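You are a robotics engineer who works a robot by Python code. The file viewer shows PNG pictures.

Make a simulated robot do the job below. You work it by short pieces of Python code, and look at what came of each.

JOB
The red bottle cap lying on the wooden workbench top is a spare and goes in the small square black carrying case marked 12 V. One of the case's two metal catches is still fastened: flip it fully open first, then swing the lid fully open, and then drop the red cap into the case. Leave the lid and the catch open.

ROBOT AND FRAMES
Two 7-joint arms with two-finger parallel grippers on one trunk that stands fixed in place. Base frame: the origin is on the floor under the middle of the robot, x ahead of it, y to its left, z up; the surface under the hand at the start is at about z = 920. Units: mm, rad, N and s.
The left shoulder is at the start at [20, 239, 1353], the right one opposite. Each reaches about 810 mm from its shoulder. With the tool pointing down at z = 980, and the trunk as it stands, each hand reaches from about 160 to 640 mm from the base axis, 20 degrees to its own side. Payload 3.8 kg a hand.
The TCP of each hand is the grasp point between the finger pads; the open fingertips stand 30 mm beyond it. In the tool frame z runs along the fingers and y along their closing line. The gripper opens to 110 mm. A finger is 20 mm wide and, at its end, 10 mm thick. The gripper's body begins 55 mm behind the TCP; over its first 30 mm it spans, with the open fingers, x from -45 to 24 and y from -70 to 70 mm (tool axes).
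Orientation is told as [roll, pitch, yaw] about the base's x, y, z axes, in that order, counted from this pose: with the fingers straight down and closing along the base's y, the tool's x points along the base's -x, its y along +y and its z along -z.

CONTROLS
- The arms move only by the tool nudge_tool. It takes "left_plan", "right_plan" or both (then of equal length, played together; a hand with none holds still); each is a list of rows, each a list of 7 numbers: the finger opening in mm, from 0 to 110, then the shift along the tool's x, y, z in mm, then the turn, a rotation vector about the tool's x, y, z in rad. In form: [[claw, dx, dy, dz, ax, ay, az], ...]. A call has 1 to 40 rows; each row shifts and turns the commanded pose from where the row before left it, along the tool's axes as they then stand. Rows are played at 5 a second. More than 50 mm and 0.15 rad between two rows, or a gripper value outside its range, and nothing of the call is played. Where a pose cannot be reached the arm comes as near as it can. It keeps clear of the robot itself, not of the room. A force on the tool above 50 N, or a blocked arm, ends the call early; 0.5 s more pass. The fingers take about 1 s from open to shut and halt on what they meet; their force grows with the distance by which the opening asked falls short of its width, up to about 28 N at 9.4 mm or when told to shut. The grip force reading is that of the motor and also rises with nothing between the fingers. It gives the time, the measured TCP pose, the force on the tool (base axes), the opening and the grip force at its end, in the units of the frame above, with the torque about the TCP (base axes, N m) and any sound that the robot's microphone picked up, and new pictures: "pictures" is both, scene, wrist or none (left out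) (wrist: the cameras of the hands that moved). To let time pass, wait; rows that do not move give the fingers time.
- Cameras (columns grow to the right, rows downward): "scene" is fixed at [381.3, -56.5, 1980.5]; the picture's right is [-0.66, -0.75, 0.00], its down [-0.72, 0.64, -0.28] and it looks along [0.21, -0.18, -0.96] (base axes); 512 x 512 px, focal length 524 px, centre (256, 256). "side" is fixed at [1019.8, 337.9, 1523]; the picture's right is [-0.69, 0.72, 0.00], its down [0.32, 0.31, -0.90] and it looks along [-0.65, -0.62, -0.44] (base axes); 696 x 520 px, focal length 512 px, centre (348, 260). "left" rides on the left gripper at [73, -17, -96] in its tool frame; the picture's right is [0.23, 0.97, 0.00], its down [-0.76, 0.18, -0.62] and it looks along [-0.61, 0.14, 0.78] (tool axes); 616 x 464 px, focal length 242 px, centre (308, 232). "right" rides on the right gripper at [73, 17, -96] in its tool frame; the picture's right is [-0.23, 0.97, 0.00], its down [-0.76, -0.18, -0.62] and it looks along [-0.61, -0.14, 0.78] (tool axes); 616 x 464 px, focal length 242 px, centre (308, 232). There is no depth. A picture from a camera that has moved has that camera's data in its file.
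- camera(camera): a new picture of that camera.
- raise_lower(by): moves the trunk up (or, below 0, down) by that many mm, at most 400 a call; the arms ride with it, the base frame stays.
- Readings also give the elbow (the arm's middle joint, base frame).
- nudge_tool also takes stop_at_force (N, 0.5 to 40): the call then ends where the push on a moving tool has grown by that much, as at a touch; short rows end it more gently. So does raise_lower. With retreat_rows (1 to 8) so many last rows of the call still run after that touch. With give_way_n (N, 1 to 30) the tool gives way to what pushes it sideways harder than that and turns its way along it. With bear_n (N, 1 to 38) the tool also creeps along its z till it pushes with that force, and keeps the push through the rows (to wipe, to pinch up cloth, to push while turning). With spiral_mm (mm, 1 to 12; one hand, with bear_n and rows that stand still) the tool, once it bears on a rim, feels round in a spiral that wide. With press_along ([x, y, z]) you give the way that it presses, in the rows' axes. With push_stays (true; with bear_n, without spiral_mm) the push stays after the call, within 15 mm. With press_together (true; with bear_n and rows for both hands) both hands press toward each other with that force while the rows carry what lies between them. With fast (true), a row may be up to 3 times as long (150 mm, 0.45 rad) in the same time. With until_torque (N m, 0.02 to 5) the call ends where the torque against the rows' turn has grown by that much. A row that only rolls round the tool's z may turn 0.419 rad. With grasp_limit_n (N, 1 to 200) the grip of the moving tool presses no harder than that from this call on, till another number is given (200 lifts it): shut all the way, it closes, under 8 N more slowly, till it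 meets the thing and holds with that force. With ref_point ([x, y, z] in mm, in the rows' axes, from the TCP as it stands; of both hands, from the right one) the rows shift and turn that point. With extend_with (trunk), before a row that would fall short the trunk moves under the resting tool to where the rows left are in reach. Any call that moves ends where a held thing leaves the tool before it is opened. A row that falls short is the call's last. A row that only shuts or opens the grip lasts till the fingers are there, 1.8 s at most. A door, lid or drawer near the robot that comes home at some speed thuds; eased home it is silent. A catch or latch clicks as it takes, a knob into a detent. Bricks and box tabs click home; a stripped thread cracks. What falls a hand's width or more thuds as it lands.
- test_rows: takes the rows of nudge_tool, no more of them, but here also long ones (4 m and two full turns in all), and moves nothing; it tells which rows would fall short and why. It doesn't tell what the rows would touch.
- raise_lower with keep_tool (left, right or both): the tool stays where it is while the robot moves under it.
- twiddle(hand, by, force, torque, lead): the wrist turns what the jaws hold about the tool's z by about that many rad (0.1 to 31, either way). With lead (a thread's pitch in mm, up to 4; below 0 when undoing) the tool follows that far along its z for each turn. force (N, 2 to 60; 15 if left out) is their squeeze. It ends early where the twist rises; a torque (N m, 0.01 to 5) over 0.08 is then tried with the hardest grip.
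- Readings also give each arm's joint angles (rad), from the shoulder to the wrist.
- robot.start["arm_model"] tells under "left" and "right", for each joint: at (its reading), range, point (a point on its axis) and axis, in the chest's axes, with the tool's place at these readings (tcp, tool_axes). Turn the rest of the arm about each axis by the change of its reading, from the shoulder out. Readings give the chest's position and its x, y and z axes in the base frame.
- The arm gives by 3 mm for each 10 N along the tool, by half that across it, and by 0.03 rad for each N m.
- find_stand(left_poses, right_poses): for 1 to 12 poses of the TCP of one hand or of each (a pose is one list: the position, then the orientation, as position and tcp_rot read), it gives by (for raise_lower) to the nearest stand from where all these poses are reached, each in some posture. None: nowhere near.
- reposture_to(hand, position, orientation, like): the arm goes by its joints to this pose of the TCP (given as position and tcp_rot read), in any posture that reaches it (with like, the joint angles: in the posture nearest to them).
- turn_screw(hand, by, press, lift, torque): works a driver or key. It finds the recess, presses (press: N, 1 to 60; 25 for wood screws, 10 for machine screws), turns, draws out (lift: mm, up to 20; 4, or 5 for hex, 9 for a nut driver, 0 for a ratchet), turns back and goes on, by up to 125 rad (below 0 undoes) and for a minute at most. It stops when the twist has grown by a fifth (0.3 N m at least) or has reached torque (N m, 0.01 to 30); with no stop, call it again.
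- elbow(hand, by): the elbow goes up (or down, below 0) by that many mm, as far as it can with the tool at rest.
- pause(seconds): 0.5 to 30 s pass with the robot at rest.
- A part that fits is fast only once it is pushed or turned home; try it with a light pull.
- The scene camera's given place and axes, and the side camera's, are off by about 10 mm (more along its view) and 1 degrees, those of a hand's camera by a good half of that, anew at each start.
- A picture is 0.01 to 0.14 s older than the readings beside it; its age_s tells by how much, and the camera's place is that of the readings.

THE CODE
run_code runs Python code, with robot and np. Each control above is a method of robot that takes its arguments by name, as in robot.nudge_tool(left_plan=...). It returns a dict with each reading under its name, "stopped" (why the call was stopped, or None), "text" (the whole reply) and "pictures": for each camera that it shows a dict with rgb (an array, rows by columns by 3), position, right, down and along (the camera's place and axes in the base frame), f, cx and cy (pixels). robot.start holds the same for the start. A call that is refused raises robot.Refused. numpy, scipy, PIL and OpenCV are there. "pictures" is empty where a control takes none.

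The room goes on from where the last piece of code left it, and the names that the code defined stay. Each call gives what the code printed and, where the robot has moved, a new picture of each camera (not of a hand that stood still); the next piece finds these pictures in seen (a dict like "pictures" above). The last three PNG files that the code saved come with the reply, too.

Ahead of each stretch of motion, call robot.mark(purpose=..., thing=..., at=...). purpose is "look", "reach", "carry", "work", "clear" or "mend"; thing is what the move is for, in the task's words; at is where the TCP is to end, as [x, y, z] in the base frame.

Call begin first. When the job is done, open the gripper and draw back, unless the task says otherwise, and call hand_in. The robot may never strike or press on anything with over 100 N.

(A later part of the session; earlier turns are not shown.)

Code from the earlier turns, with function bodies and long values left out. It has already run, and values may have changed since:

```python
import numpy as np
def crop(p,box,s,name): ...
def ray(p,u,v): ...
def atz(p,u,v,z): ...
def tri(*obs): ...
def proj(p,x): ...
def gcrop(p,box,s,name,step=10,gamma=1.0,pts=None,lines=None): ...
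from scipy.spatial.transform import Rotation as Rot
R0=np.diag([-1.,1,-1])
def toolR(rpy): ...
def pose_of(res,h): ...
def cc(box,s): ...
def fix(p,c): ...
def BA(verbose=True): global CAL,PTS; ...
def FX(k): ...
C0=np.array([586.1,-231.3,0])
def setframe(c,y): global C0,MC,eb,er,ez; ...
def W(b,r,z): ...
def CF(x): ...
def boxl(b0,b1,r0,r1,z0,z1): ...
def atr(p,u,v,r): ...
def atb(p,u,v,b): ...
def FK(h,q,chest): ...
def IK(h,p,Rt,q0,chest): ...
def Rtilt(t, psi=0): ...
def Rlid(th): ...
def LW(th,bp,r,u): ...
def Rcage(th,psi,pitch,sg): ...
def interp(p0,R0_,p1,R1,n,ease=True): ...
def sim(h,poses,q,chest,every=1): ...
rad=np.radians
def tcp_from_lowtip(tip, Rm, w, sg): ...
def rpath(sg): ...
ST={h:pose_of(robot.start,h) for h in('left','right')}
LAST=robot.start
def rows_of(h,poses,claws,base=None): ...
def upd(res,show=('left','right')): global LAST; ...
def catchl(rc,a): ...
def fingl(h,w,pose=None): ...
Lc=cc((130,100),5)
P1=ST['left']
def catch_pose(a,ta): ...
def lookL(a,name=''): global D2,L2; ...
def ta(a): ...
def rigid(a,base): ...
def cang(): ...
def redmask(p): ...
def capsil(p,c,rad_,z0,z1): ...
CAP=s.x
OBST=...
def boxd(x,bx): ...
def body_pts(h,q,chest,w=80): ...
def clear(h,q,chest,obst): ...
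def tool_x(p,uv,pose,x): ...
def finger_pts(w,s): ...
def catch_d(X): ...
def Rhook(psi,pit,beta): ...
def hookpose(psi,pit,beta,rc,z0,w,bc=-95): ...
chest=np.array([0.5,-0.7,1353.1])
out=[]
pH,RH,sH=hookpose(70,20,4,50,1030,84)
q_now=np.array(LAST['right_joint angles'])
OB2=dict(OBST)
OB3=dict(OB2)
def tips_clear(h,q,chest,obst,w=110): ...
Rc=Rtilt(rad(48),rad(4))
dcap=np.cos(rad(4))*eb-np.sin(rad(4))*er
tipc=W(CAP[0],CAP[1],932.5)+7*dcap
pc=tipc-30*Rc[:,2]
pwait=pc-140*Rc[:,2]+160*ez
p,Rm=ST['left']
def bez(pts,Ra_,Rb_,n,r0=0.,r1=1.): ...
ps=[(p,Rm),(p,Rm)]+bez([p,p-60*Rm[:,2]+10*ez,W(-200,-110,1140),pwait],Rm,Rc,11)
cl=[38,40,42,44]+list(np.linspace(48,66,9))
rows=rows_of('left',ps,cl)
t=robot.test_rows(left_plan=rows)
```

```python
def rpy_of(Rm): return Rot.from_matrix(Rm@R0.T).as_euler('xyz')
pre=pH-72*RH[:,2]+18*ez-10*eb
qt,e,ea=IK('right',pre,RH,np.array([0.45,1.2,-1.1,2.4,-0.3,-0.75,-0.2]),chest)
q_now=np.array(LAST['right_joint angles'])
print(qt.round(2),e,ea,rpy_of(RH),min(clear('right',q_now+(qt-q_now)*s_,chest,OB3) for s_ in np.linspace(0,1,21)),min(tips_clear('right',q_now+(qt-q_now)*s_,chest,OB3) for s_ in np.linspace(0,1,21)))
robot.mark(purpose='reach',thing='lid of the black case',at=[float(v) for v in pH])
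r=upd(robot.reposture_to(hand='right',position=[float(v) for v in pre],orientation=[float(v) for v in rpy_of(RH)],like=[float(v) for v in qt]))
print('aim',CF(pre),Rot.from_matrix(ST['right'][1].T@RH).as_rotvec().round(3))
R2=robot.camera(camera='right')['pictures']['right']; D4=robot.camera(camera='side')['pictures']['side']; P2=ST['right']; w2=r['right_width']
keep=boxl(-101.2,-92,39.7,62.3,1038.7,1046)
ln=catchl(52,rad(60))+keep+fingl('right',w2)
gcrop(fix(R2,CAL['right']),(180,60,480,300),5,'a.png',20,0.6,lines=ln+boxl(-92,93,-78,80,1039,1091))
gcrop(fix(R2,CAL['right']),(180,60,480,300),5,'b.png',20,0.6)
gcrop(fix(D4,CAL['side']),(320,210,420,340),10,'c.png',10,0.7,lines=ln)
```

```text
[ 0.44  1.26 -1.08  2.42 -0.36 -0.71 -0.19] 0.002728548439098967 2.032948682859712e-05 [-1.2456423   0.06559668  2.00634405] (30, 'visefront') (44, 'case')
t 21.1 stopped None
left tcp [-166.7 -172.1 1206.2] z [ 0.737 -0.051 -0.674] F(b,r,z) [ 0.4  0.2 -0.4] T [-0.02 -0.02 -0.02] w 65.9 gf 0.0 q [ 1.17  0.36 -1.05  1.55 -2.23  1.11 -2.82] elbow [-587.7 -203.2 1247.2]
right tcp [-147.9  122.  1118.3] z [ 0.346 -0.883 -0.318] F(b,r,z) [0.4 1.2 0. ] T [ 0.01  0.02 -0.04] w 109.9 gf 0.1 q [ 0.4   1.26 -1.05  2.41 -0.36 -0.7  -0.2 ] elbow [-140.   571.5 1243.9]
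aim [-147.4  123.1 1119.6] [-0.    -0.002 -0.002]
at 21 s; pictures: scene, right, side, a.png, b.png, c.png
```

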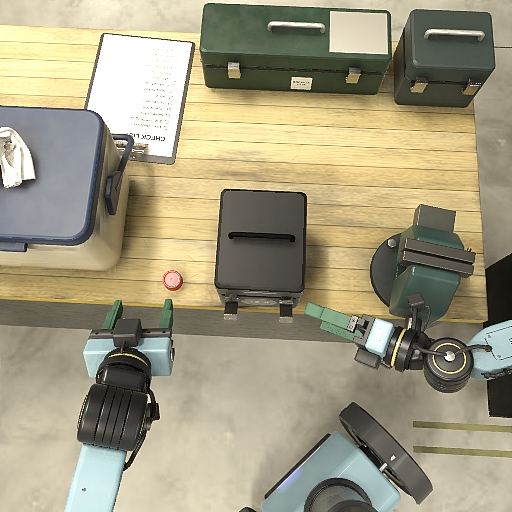

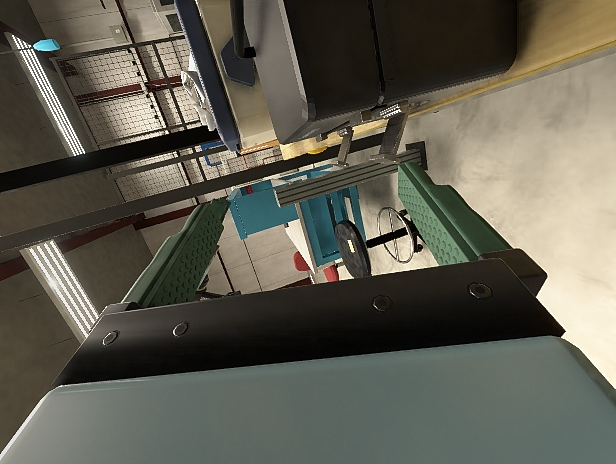

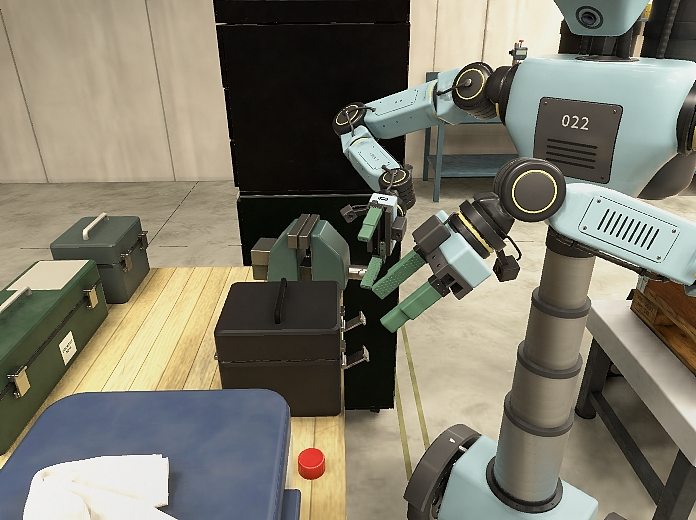

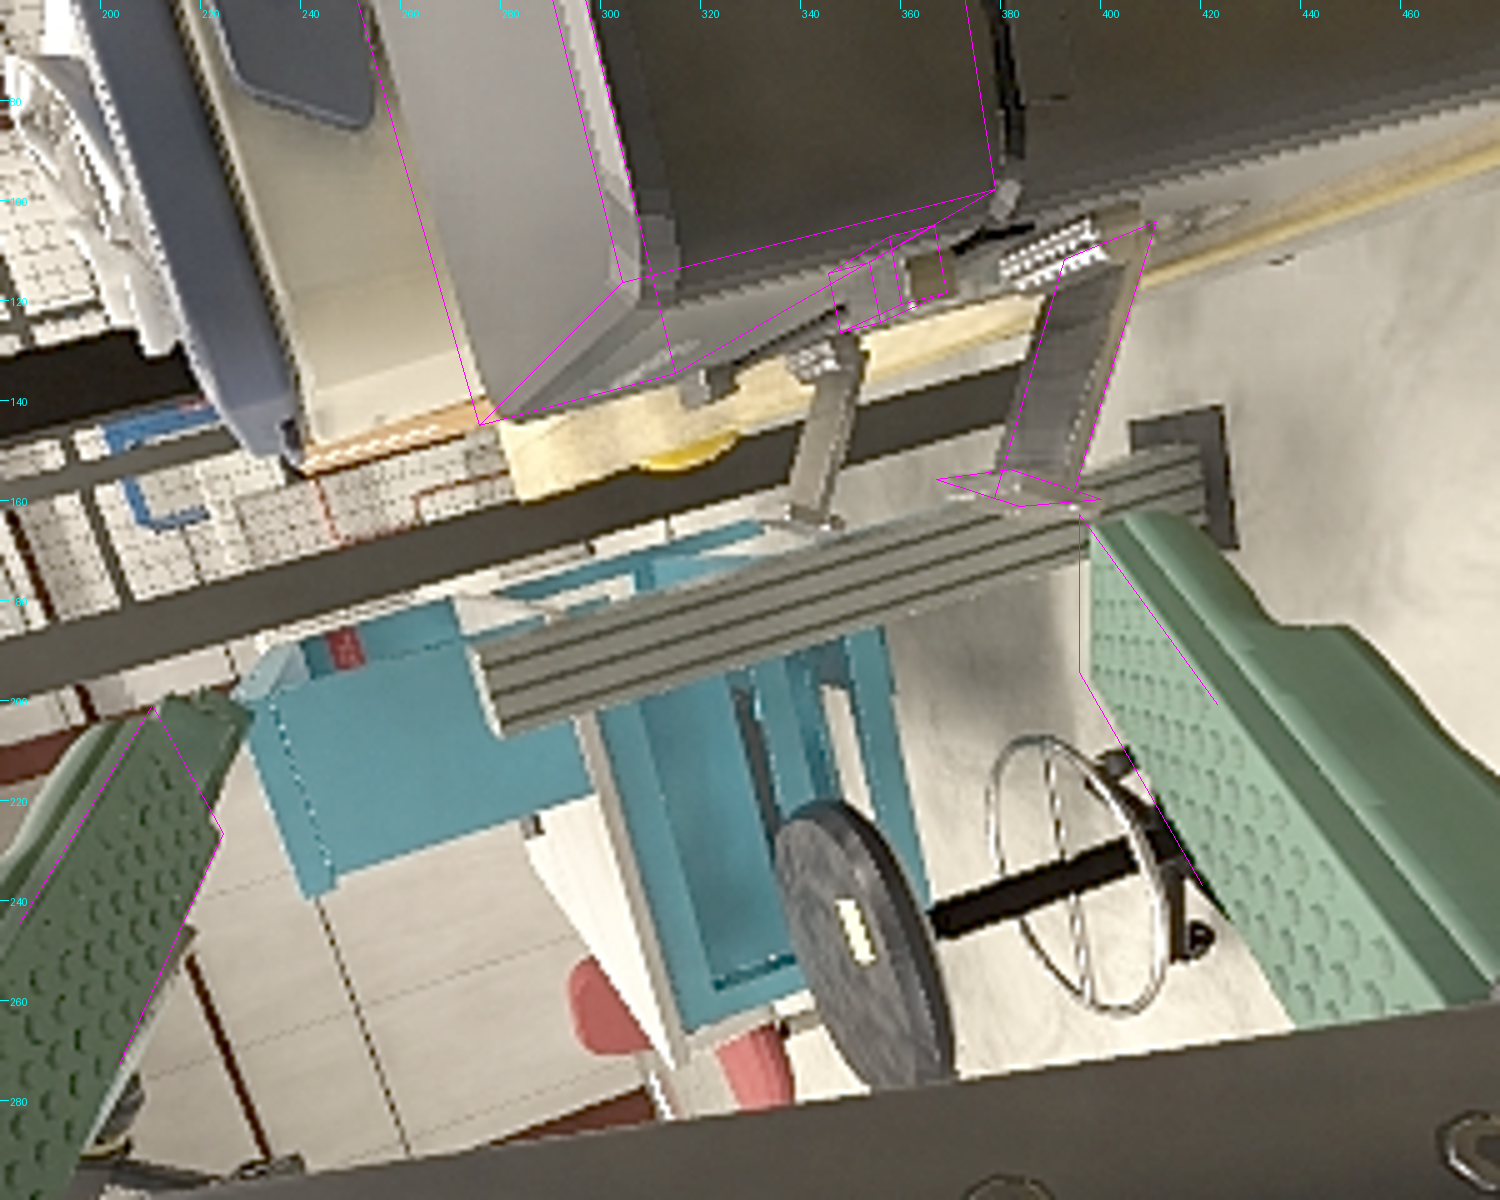

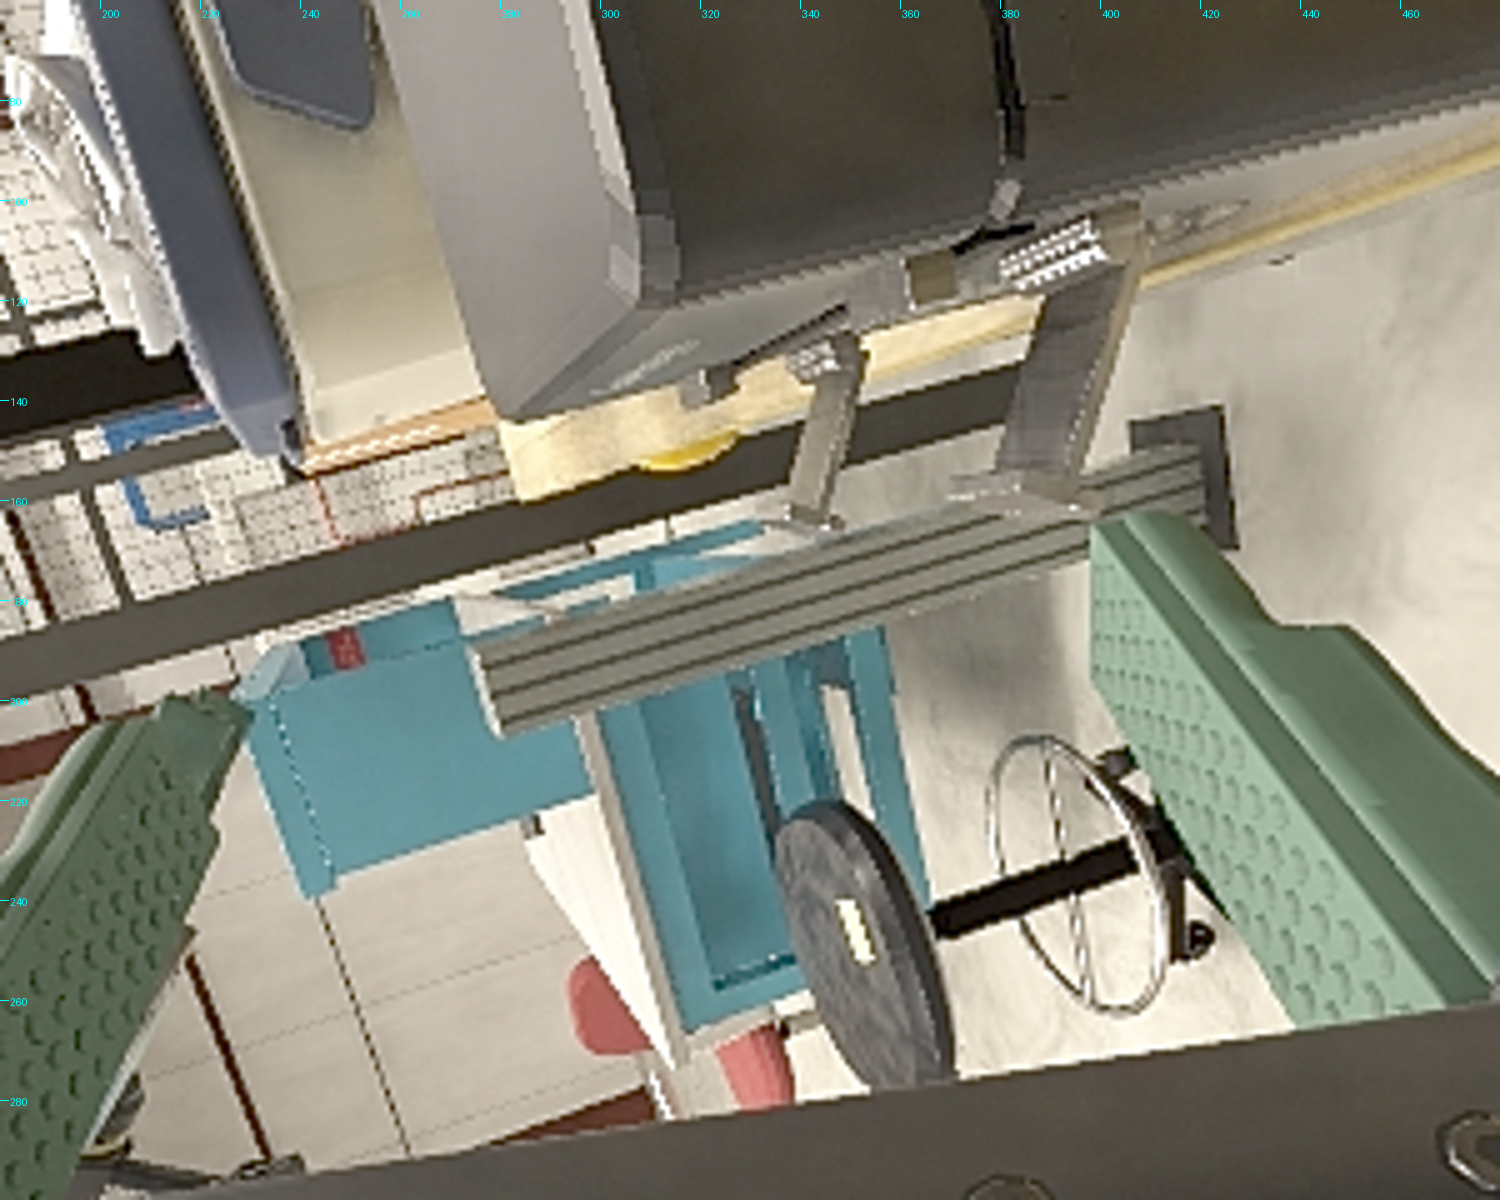

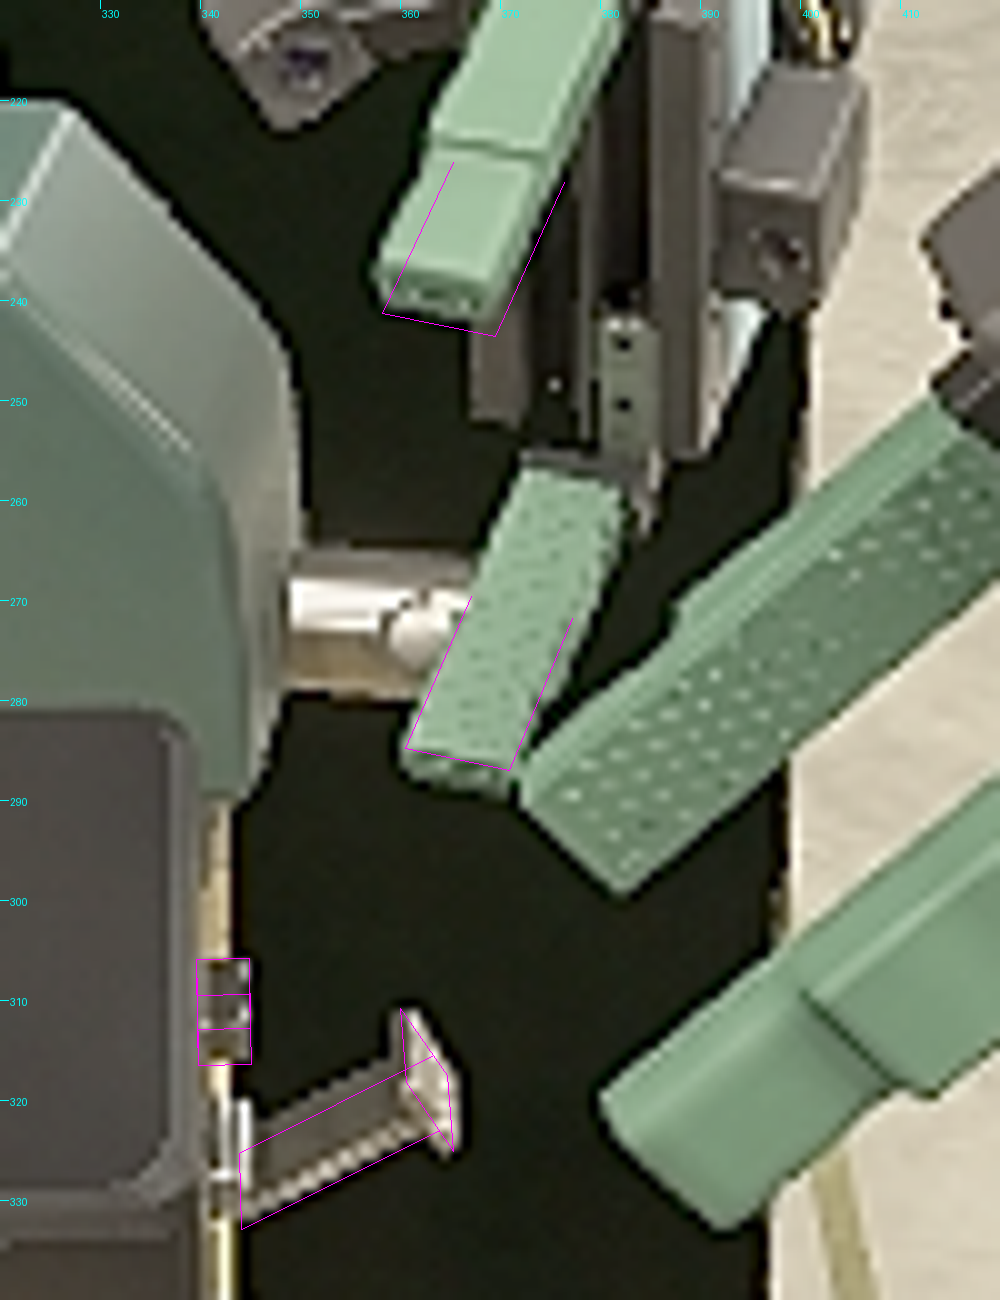

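```python
pH,RH,sH=hookpose(70,20,4,48.5,1029.5,84,bc=-94.5)
p,Rm=ST['right']
mid=pH-24*RH[:,2]
ps=bez([p,pH-50*RH[:,2]+2*ez,mid],Rm,RH,6)
r=upd(robot.nudge_tool(right_plan=rows_of('right',ps,[100,92,86,84,84,84])),('right',))
def lookR(extra=[],box=(280,90,480,250),dbox=(320,250,400,345)):
    global R2,D4
    R2=robot.camera(camera='right')['pictures']['right']; D4=robot.camera(camera='side')['pictures']['side']
    ln=fingl('right',LAST['right_width'])+extra
    gcrop(fix(R2,CAL['right']),box,max(1,1400//(box[2]-box[0])),'b.png',20,0.6)
    gcrop(fix(D4,CAL['side']),dbox,max(1,1100//(dbox[3]-dbox[1])),'c.png',10,0.7,lines=ln)
print('aim',CF(mid))
if r['stopped'] is None:
    ps=interp(*ST['right'],pH,RH,6,ease=False)
    r=upd(robot.nudge_tool(right_plan=rows_of('right',ps,84),stop_at_force=4),('right',))
    print('aim',CF(pH))
lookR(keep)
```

```text
t 22.7 stopped None
right tcp [-120.1   79.7 1086.3] z [ 0.342 -0.883 -0.32 ] F(b,r,z) [0.4 1.  0.5] T [-0.01  0.01  0.  ] w 83.8 gf 0.1 q [ 0.47  1.1  -1.07  2.2  -0.32 -0.62 -0.27] elbow [-136.   537.  1209.7]
aim [-120.3   79.3 1085.8]
t 24.3 stopped None
right tcp [-112.1   57.8 1077.4] z [ 0.342 -0.883 -0.32 ] F(b,r,z) [ 0.4  0.8 -0.2] T [-0.01 -0.01  0.02] w 83.8 gf 0.0 q [ 0.52  1.03 -1.09  2.12 -0.29 -0.6  -0.3 ] elbow [-136.6  515.6 1197.6]
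aim [-112.1   58.1 1078.1]
at 24 s; pictures: scene, right, side, b.png, c.png
```

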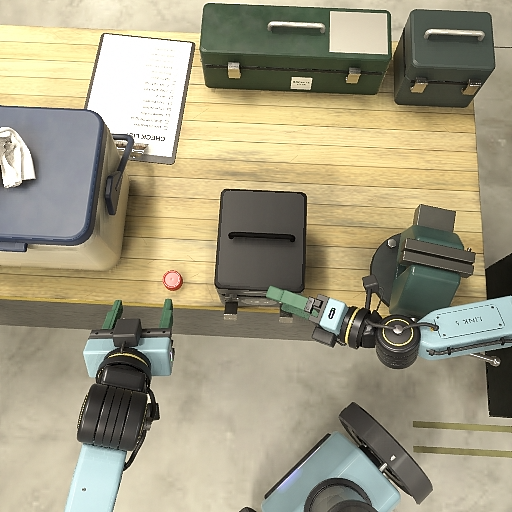

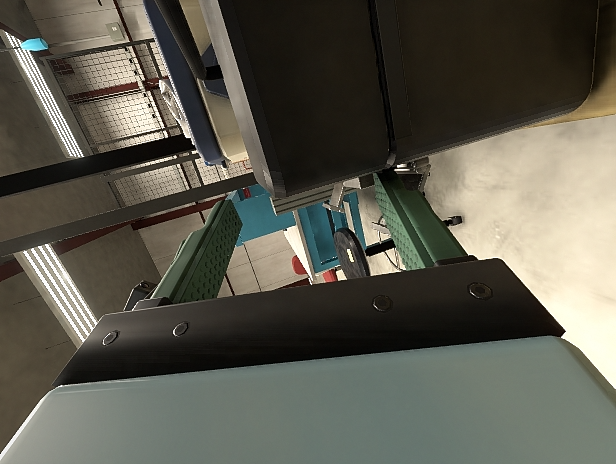

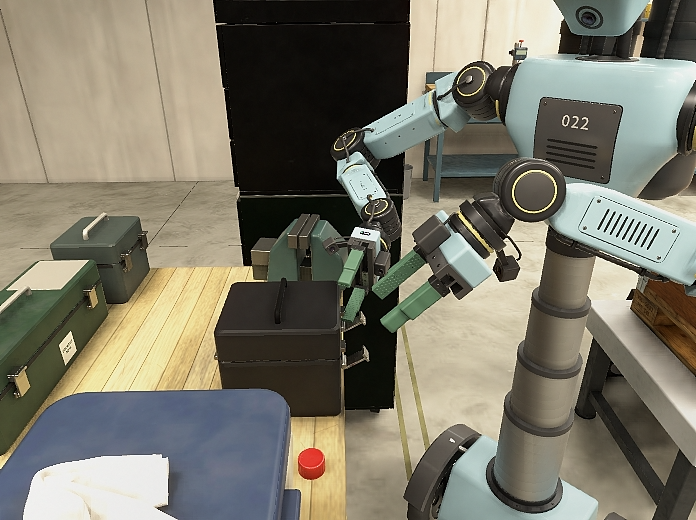

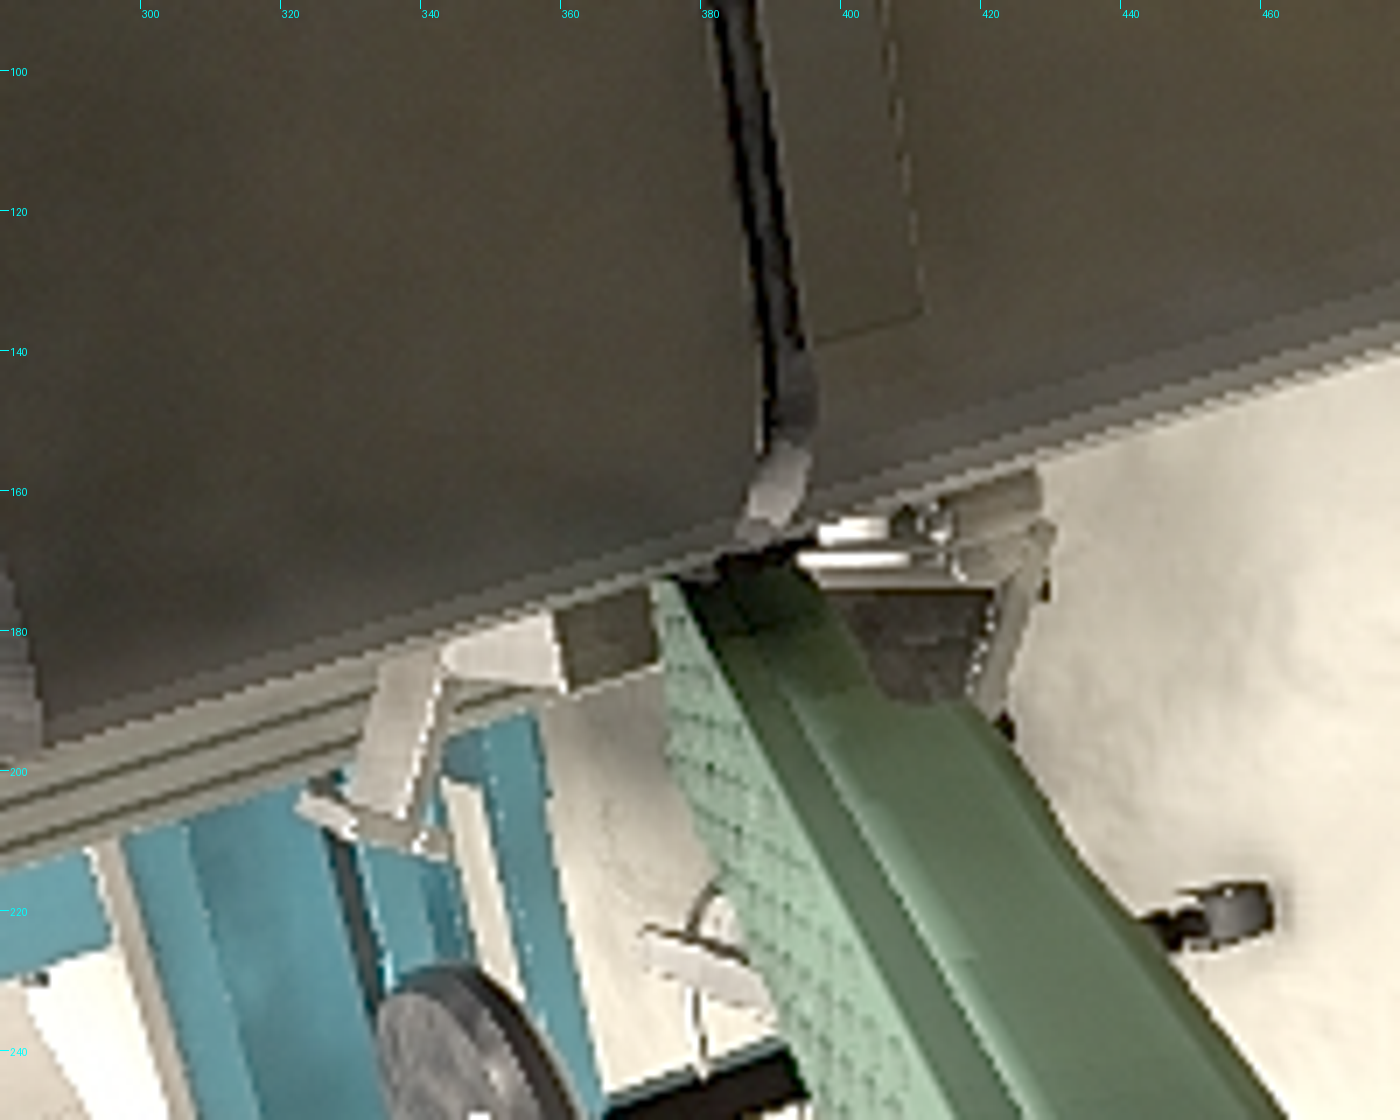

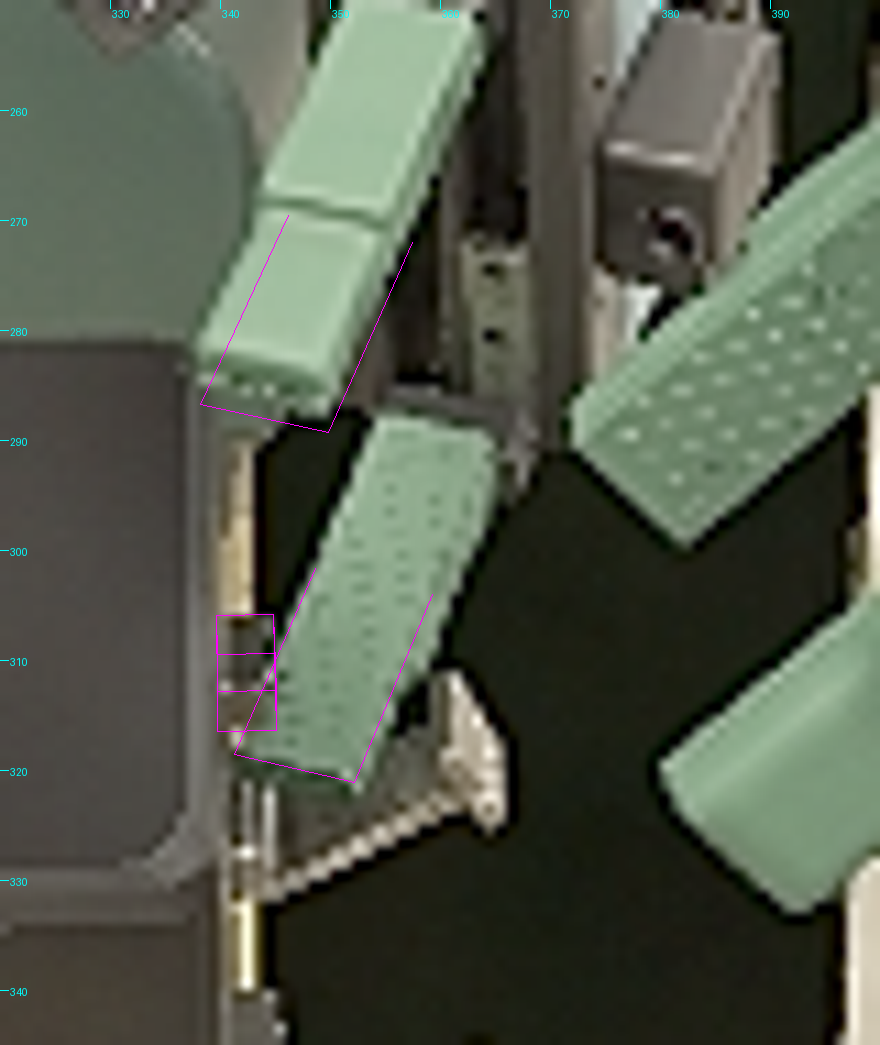

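```python
HB,HZ=96.,1038.5
pK,RK=ST['right']
k0=W(-101.2,60,1038.7)
def lift(th): return pK+4*ez+(W(HB,0,HZ)+Rlid(rad(th))@(k0-W(HB,0,HZ))-k0),RK
robot.mark(purpose='work',thing='lid of the black case',at=[float(v) for v in LW(rad(105),-165,72,26)])
ps=[(pK+3*ez,RK)]+[lift(t) for t in(0.8,2,3.4,4.8,6.2,7.6,9)]
r=upd(robot.nudge_tool(right_plan=rows_of('right',ps,84),stop_at_force=9),('right',))
print('aim',CF(ps[-1][0]))
def lidl(th):
    o=[]
    for a,b in boxl(-92,93,-78,80,1038.5,1091): o.append((W(HB,0,HZ)+Rlid(rad(th))@(a-W(HB,0,HZ)),W(HB,0,HZ)+Rlid(rad(th))@(b-W(HB,0,HZ))))
    return o
lookR(lidl(9),dbox=(200,230,400,380))
```

```text
t 26.3 stopped None
right tcp [-110.9   60.9 1113.7] z [ 0.341 -0.885 -0.317] F(b,r,z) [-0.4  1.1 -0.3] T [-0.01 -0.01 -0.02] w 84.0 gf 0.4 q [ 0.6   1.08 -1.1   2.2  -0.16 -0.65 -0.36] elbow [-123.4  519.8 1216.8]
aim [-109.7   57.8 1112.2]
at 26 s; pictures: scene, right, side, b.png, c.png
```

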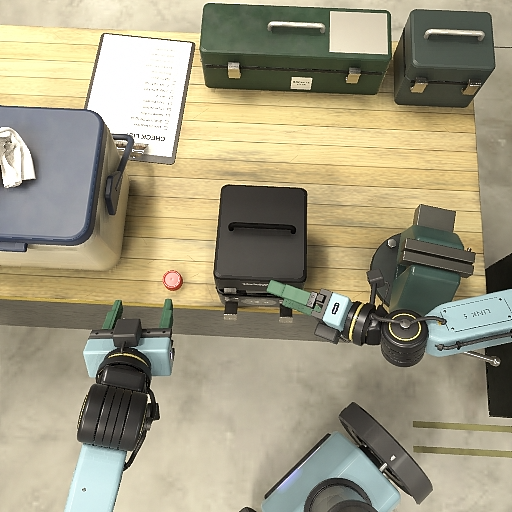

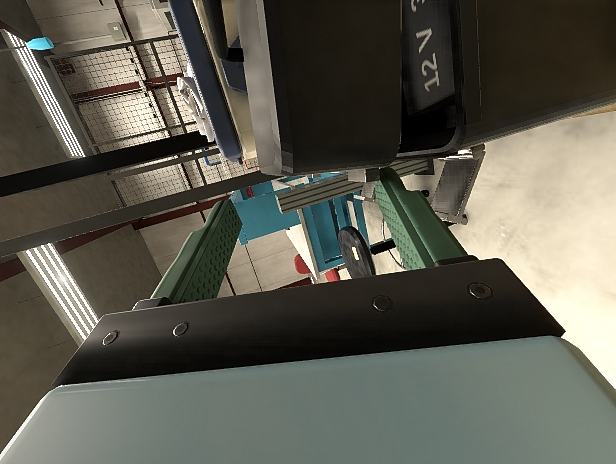

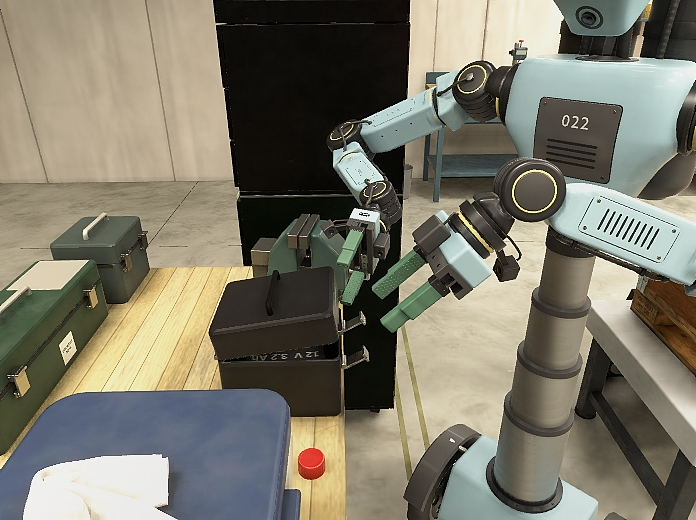

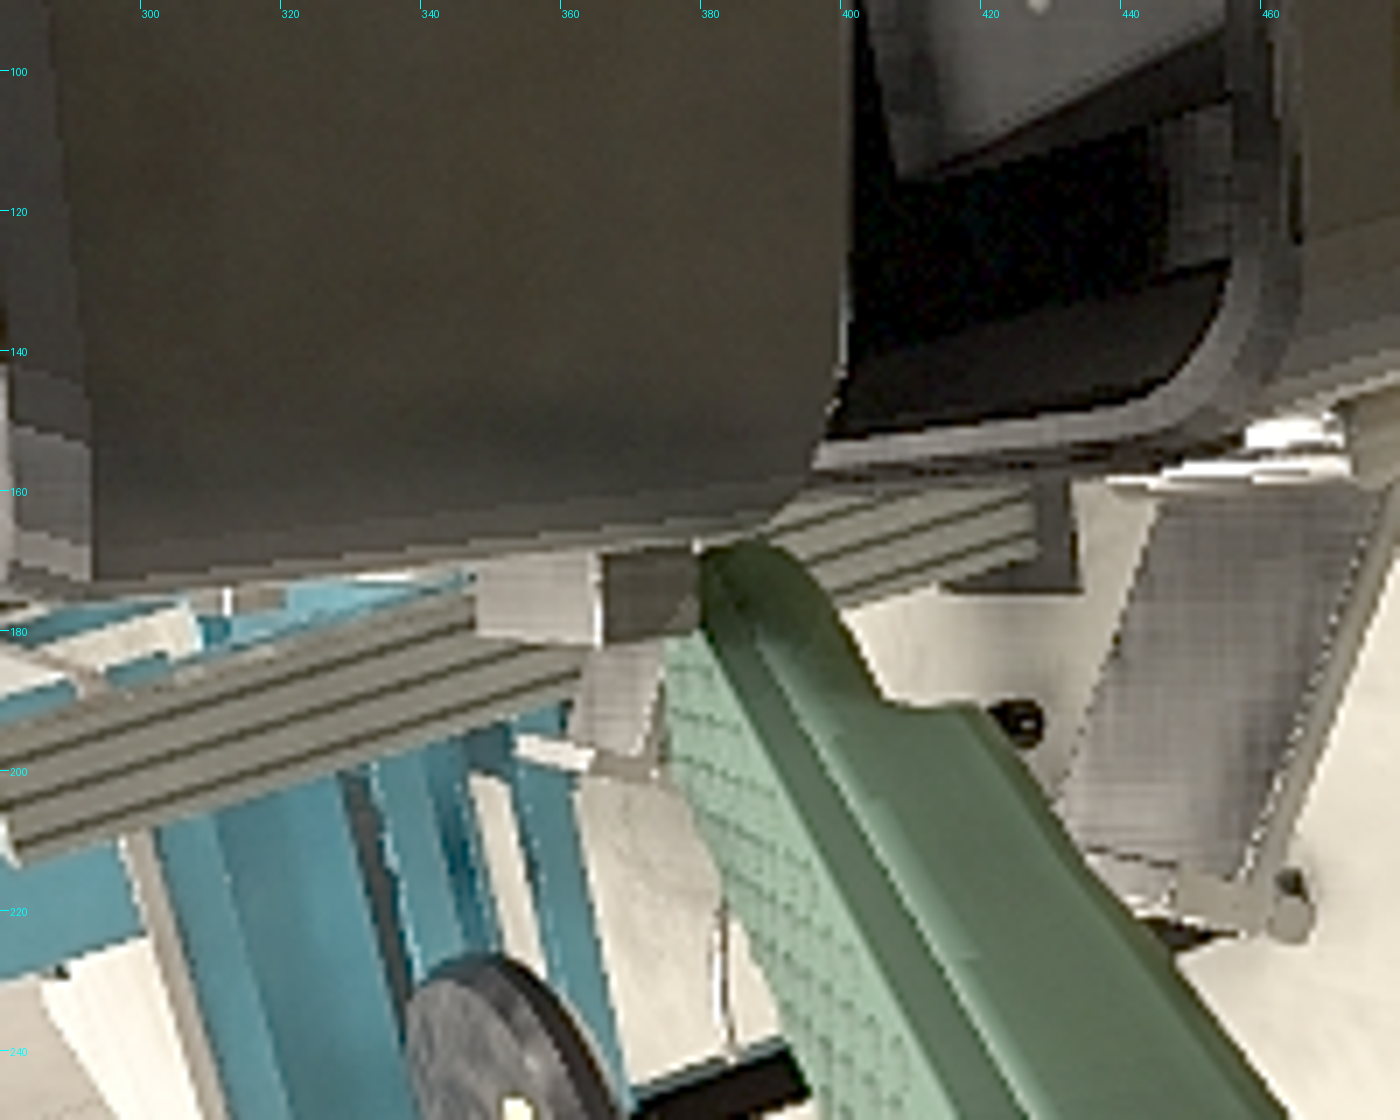

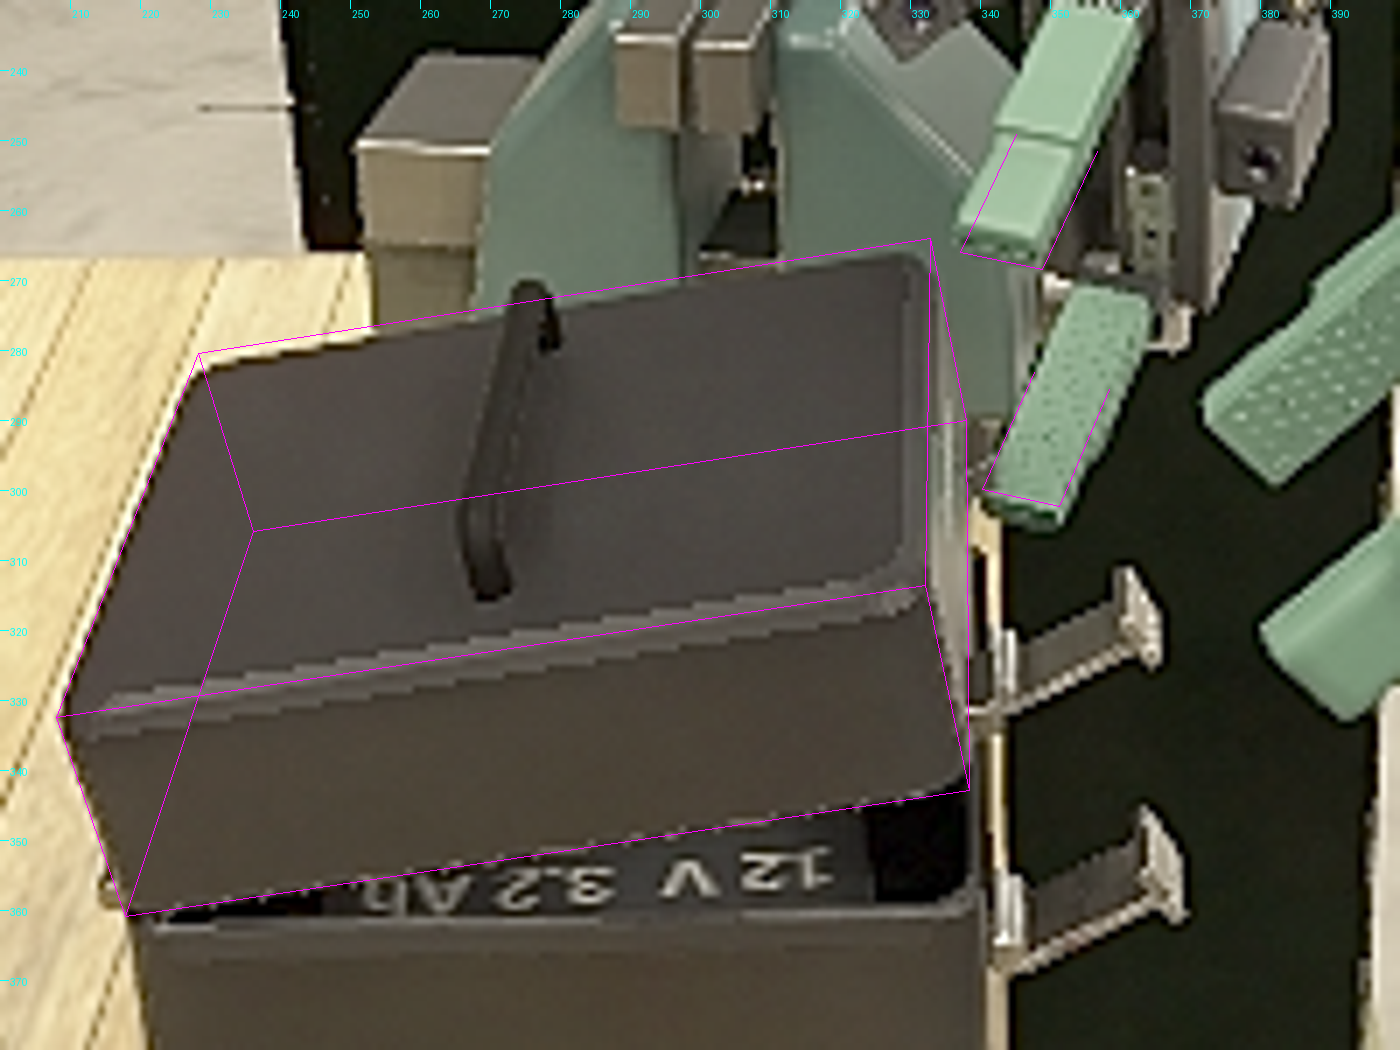

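```python
H0=W(HB,0,HZ)
def toLid(X,th): return ((np.atleast_2d(X)-H0)@Rlid(rad(th)))@MC
Rq=fix(R2,CAL['right']); Dq=fix(D4,CAL['side'])
print('battery corner',[atb(Rq,408.1,116.4,b).tolist() for b in(-72,-68,-64)], atr(Dq,324.5,352,-20))
RIM=np.array([[b,r,0] for b in np.arange(-188,-100,1.) for r in(76,80)]+[[b,r,0] for b in(-188,-184) for r in np.arange(0,80.1,1)]+[[b,r,0.2] for b in np.arange(-197.2,-188,1.5) for r in np.arange(39.7,62.4,1.13)])
TIPZ=29
def cage(th,bp,r_,psi,pit,beta,gap=None,w=None):
    # returns TCP pose for which the lid at th rests on the lower pad; (bp,r_) = inner tip corner in the lid frame
    Rr_=MC.T@Rhook(psi,pit,beta)            # tool axes in lid coordinates (b,r,u)
    c=np.array([bp,r_,0.]); T=(RIM-c)@Rr_   # tool-axis offsets from the corner
    u=0
    for _ in range(6):
        T=(RIM-c-[0,0,u])@Rr_; m=(T[:,0]<=0)&(T[:,0]>=-20)&(T[:,2]<=0)
        u+=T[m,1].max()/Rr_[2,1]
    c=c+[0,0,u]
    # opening at which the upper pad meets the lid's top
    pad=np.array([[x,0,z] for x in(0,-10,-20) for z in np.arange(0,-60,-2.)])@Rr_.T+c
    wmin=0
    for w_ in np.arange(110,40,-0.5):
        Q=pad-w_*Rr_[:,1]
        if np.any((Q[:,0]>-188)&(Q[:,1]<80)&(Q[:,2]<52.5)): wmin=w_; break
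    if w is None: w=wmin+gap
    Rm=Rlid(rad(th))@MC@Rr_
    return H0+Rlid(rad(th))@(MC@c)-Rm@np.array([10,w/2,TIPZ]),Rm,w,wmin,u
pK,RK=ST['right']
print('corner now',toLid(pK+RK@np.array([10,42,TIPZ]),9).round(1))
c0=toLid(pK+RK@np.array([10,42,TIPZ]),9)[0]
KEY=np.array([[9,c0[0],c0[1],70,20,13],[10.5,-183,49,70,20,12],[13,-172,47,70,19.5,10],[17,-161,45,70,18.5,7],[23,-153,44,70,17,4],[35,-151,43,71,13,0],[50,-151,42,77,6,0],[65,-151,42,82,0,0],[85,-151,42,85,0,0],[125,-151,42,85,0,0]])
def key(th): return [np.interp(th,KEY[:,0],KEY[:,i]) for i in range(1,6)]
q=np.array(LAST['right_joint angles']); OBV={k:OBST[k] for k in('jaws','visefront','screw','anvil','cab')}
for th in(9,9.7,10.5,11.6,13,15,17,20,23,29,35,42,50,58,65,75,85,95,105,110,115):
    p,Rm,w,wmin,u=cage(th,*key(th),gap=5,w=84 if th<17 else None)
    q,e,ea=IK('right',p,Rm,q,chest)
    low=(p+finger_pts(w,1)@Rm.T-C0)@MC; lz=low[(low[:,0]>-93)&(low[:,1]<80)]
    print(th,CF(p),'w',w,wmin,'u',round(u,1),'finger low',lz[:,2].min().round() if len(lz) else None,q.round(2),round(e,1),clear('right',q,chest,OBV),clear('right',q,chest,{'case':OBST['case']}))
```

```text
battery corner [[-72.0, 41.4, 1033.2], [-68.0, -51.6, 965.1], [-64.0, -144.7, 897.0]] [ -66.   -20.  1008.6]
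corner now [[-191.6   52.1   -3.1]]
9 [-110.9   60.7 1114.1] w 84 0 u -2.7 finger low None [ 0.6   1.08 -1.1   2.21 -0.16 -0.66 -0.36] 0.0 (44, 'jaws') (69, 'case')
9.7 [-105.7   59.3 1115.6] w 84 0 u -3.2 finger low 1057.0 [ 0.62  1.08 -1.1   2.19 -0.12 -0.64 -0.36] 0.0 (45, 'jaws') (68, 'case')
10.5 [ -99.7   57.7 1117.2] w 84 59.5 u -3.8 finger low 1058.0 [ 0.64  1.09 -1.1   2.18 -0.08 -0.62 -0.36] 0.0 (45, 'jaws') (66, 'case')
11.6 [ -93.3   57.  1117.3] w 84 62.5 u -6.7 finger low 1058.0 [ 0.65  1.09 -1.1   2.16 -0.04 -0.59 -0.36] 0.0 (44, 'jaws') (65, 'case')
13 [ -85.2   56.1 1117.2] w 84 67.5 u -10.2 finger low 1058.0 [ 0.67  1.1  -1.11  2.13  0.02 -0.55 -0.35] 0.0 (44, 'jaws') (64, 'case')
15 [ -76.    55.5 1121.9] w 84 69.0 u -10.5 finger low 1062.0 [ 0.71  1.12 -1.12  2.1   0.11 -0.51 -0.35] 0.0 (45, 'jaws') (65, 'case')
17 [ -68.1   56.5 1121.2] w 73.5 68.5 u -10.8 finger low 1066.0 [ 0.73  1.13 -1.13  2.07  0.17 -0.46 -0.34] 0.0 (42, 'jaws') (65, 'case')
20 [ -58.9   56.6 1127.8] w 73.0 68.0 u -11.0 finger low 1073.0 [ 0.79  1.15 -1.15  2.05  0.29 -0.41 -0.35] 0.0 (43, 'jaws') (69, 'case')
23 [ -49.7   56.7 1133.5] w 72.5 67.5 u -11.5 finger low 1079.0 [ 0.85  1.16 -1.2   2.02  0.41 -0.36 -0.37] 0.0 (43, 'jaws') (72, 'case')
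29 [ -37.3   57.9 1146.9] w 71.0 66.0 u -11.0 finger low 1094.0 [ 0.97  1.19 -1.29  1.97  0.63 -0.27 -0.41] 0.0 (44, 'jaws') (81, 'case')
35 [ -23.8   59.1 1158.8] w 69.5 64.5 u -10.6 finger low 1109.0 [ 1.16  1.21 -1.47  1.92  0.91 -0.17 -0.5 ] 0.0 (44, 'jaws') (91, 'case')
42 [  -8.2   61.8 1172.4] w 66.0 61.0 u -7.7 finger low 1127.0 [ 0.96  1.21 -1.2   1.85  1.67 -0.18 -1.2 ] 0.1 (45, 'jaws') (101, 'case')
50 [  11.4   64.7 1184.9] w 62.0 57.0 u -4.6 finger low 1145.0 [ 0.72  1.15 -0.87  1.76  2.05 -0.3  -1.53] 0.0 (48, 'jaws') (110, 'case')
58 [  32.8   67.3 1194.5] w 59.5 54.5 u -2.1 finger low 1160.0 [ 0.64  1.09 -0.72  1.67  2.22 -0.39 -1.61] 0.0 (53, 'jaws') (117, 'case')
65 [  52.4   69.3 1200.1] w 57.5 52.5 u -0.0 finger low 1171.0 [ 0.61  1.05 -0.64  1.59  2.32 -0.44 -1.62] 0.0 (57, 'jaws') (114, 'case')
75 [  81.3   69.7 1204.6] w 57.5 52.5 u -0.0 finger low 1182.0 [ 0.68  0.99 -0.64  1.42  2.39 -0.58 -1.55] 0.0 (70, 'jaws') (113, 'case')
85 [ 110.4   70.  1203.9] w 57.5 52.5 u -0.0 finger low 1188.0 [ 0.76  0.93 -0.64  1.23  2.45 -0.72 -1.48] 0.0 (66, 'jaws') (111, 'case')
95 [ 138.9   70.  1198.9] w 57.5 52.5 u -0.0 finger low 1189.0 [ 0.86  0.86 -0.68  1.01  2.48 -0.85 -1.38] 0.0 (67, 'jaws') (110, 'case')
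105 [ 166.1   70.  1189. ] w 57.5 52.5 u -0.0 finger low 1184.0 [ 0.99  0.76 -0.71  0.71  2.49 -1.02 -1.31] 0.0 (69, 'jaws') (110, 'case')
110 [ 178.9   70.  1182.3] w 57.5 52.5 u -0.0 finger low 1180.0 [ 1.08  0.68 -0.73  0.47  2.48 -1.14 -1.31] 0.0 (74, 'jaws') (109, 'case')
115 [ 191.1   70.  1174.5] w 57.5 52.5 u -0.0 finger low 1175.0 [ 1.19  0.59 -0.74  0.19  2.47 -1.25 -1.32] 4.8 (76, 'anvil') (109, 'case')
at 26 s; pictures: none, as the robot has not moved
```

```python
TH1=[9.4,10,10.7,11.6,12.8,14.3,16,18,20.3,22.8,25]; W1=[84,84,84,84,84,84,80,76,73,73,73]
ps=[cage(th,*key(th),w=w)[:2] for th,w in zip(TH1,W1)]
TH2=[27,30,34,38.5,43,48,53,58,63,68,73,78,82,86,89,91]
W2=[73,73,70,70,66,63,63,60,60,57,57,57,57,57,57,57]
print([cage(th,*key(th),w=w)[3] for th,w in zip(TH2,W2)])
ps2=[cage(th,*key(th),w=w)[:2] for th,w in zip(TH2,W2)]
t=robot.test_rows(right_plan=rows_of('right',ps+ps2,W1+W2)); print(t['text'])
if 'every row' in t['text']:
    r=upd(robot.nudge_tool(right_plan=rows_of('right',ps,W1),stop_at_force=6),('right',))
    print('aim',CF(ps[-1][0]))
    lookR(lidl(25),box=(200,60,480,280),dbox=(180,200,400,380))
```

```text
[np.float64(66.5), np.float64(66.0), np.float64(65.0), np.float64(62.5), np.float64(60.5), np.float64(58.0), np.float64(56.0), np.float64(54.5), np.float64(53.0), np.float64(52.5), np.float64(52.5), np.float64(52.5), np.float64(52.5), np.float64(52.5), np.float64(52.5), np.float64(52.5)]
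every row is in reach
t 27.8 stopped stopped in row 5 (right hand): the force on the tool changed by as much as was asked; the commanded pose now lies on the row's line, as far along as the tool got
right tcp [ -98.2   57.8 1117.5] z [ 0.328 -0.882 -0.339] F(b,r,z) [ 0.6  0.6 -1.2] T [0.01 0.02 0.01] w 84.0 gf 0.6 q [ 0.64  1.09 -1.1   2.16 -0.05 -0.61 -0.36] elbow [-120.1  516.4 1222.5]
aim [ -45.5   57.  1138.6]
at 28 s; pictures: scene, right, side, b.png, c.png
```

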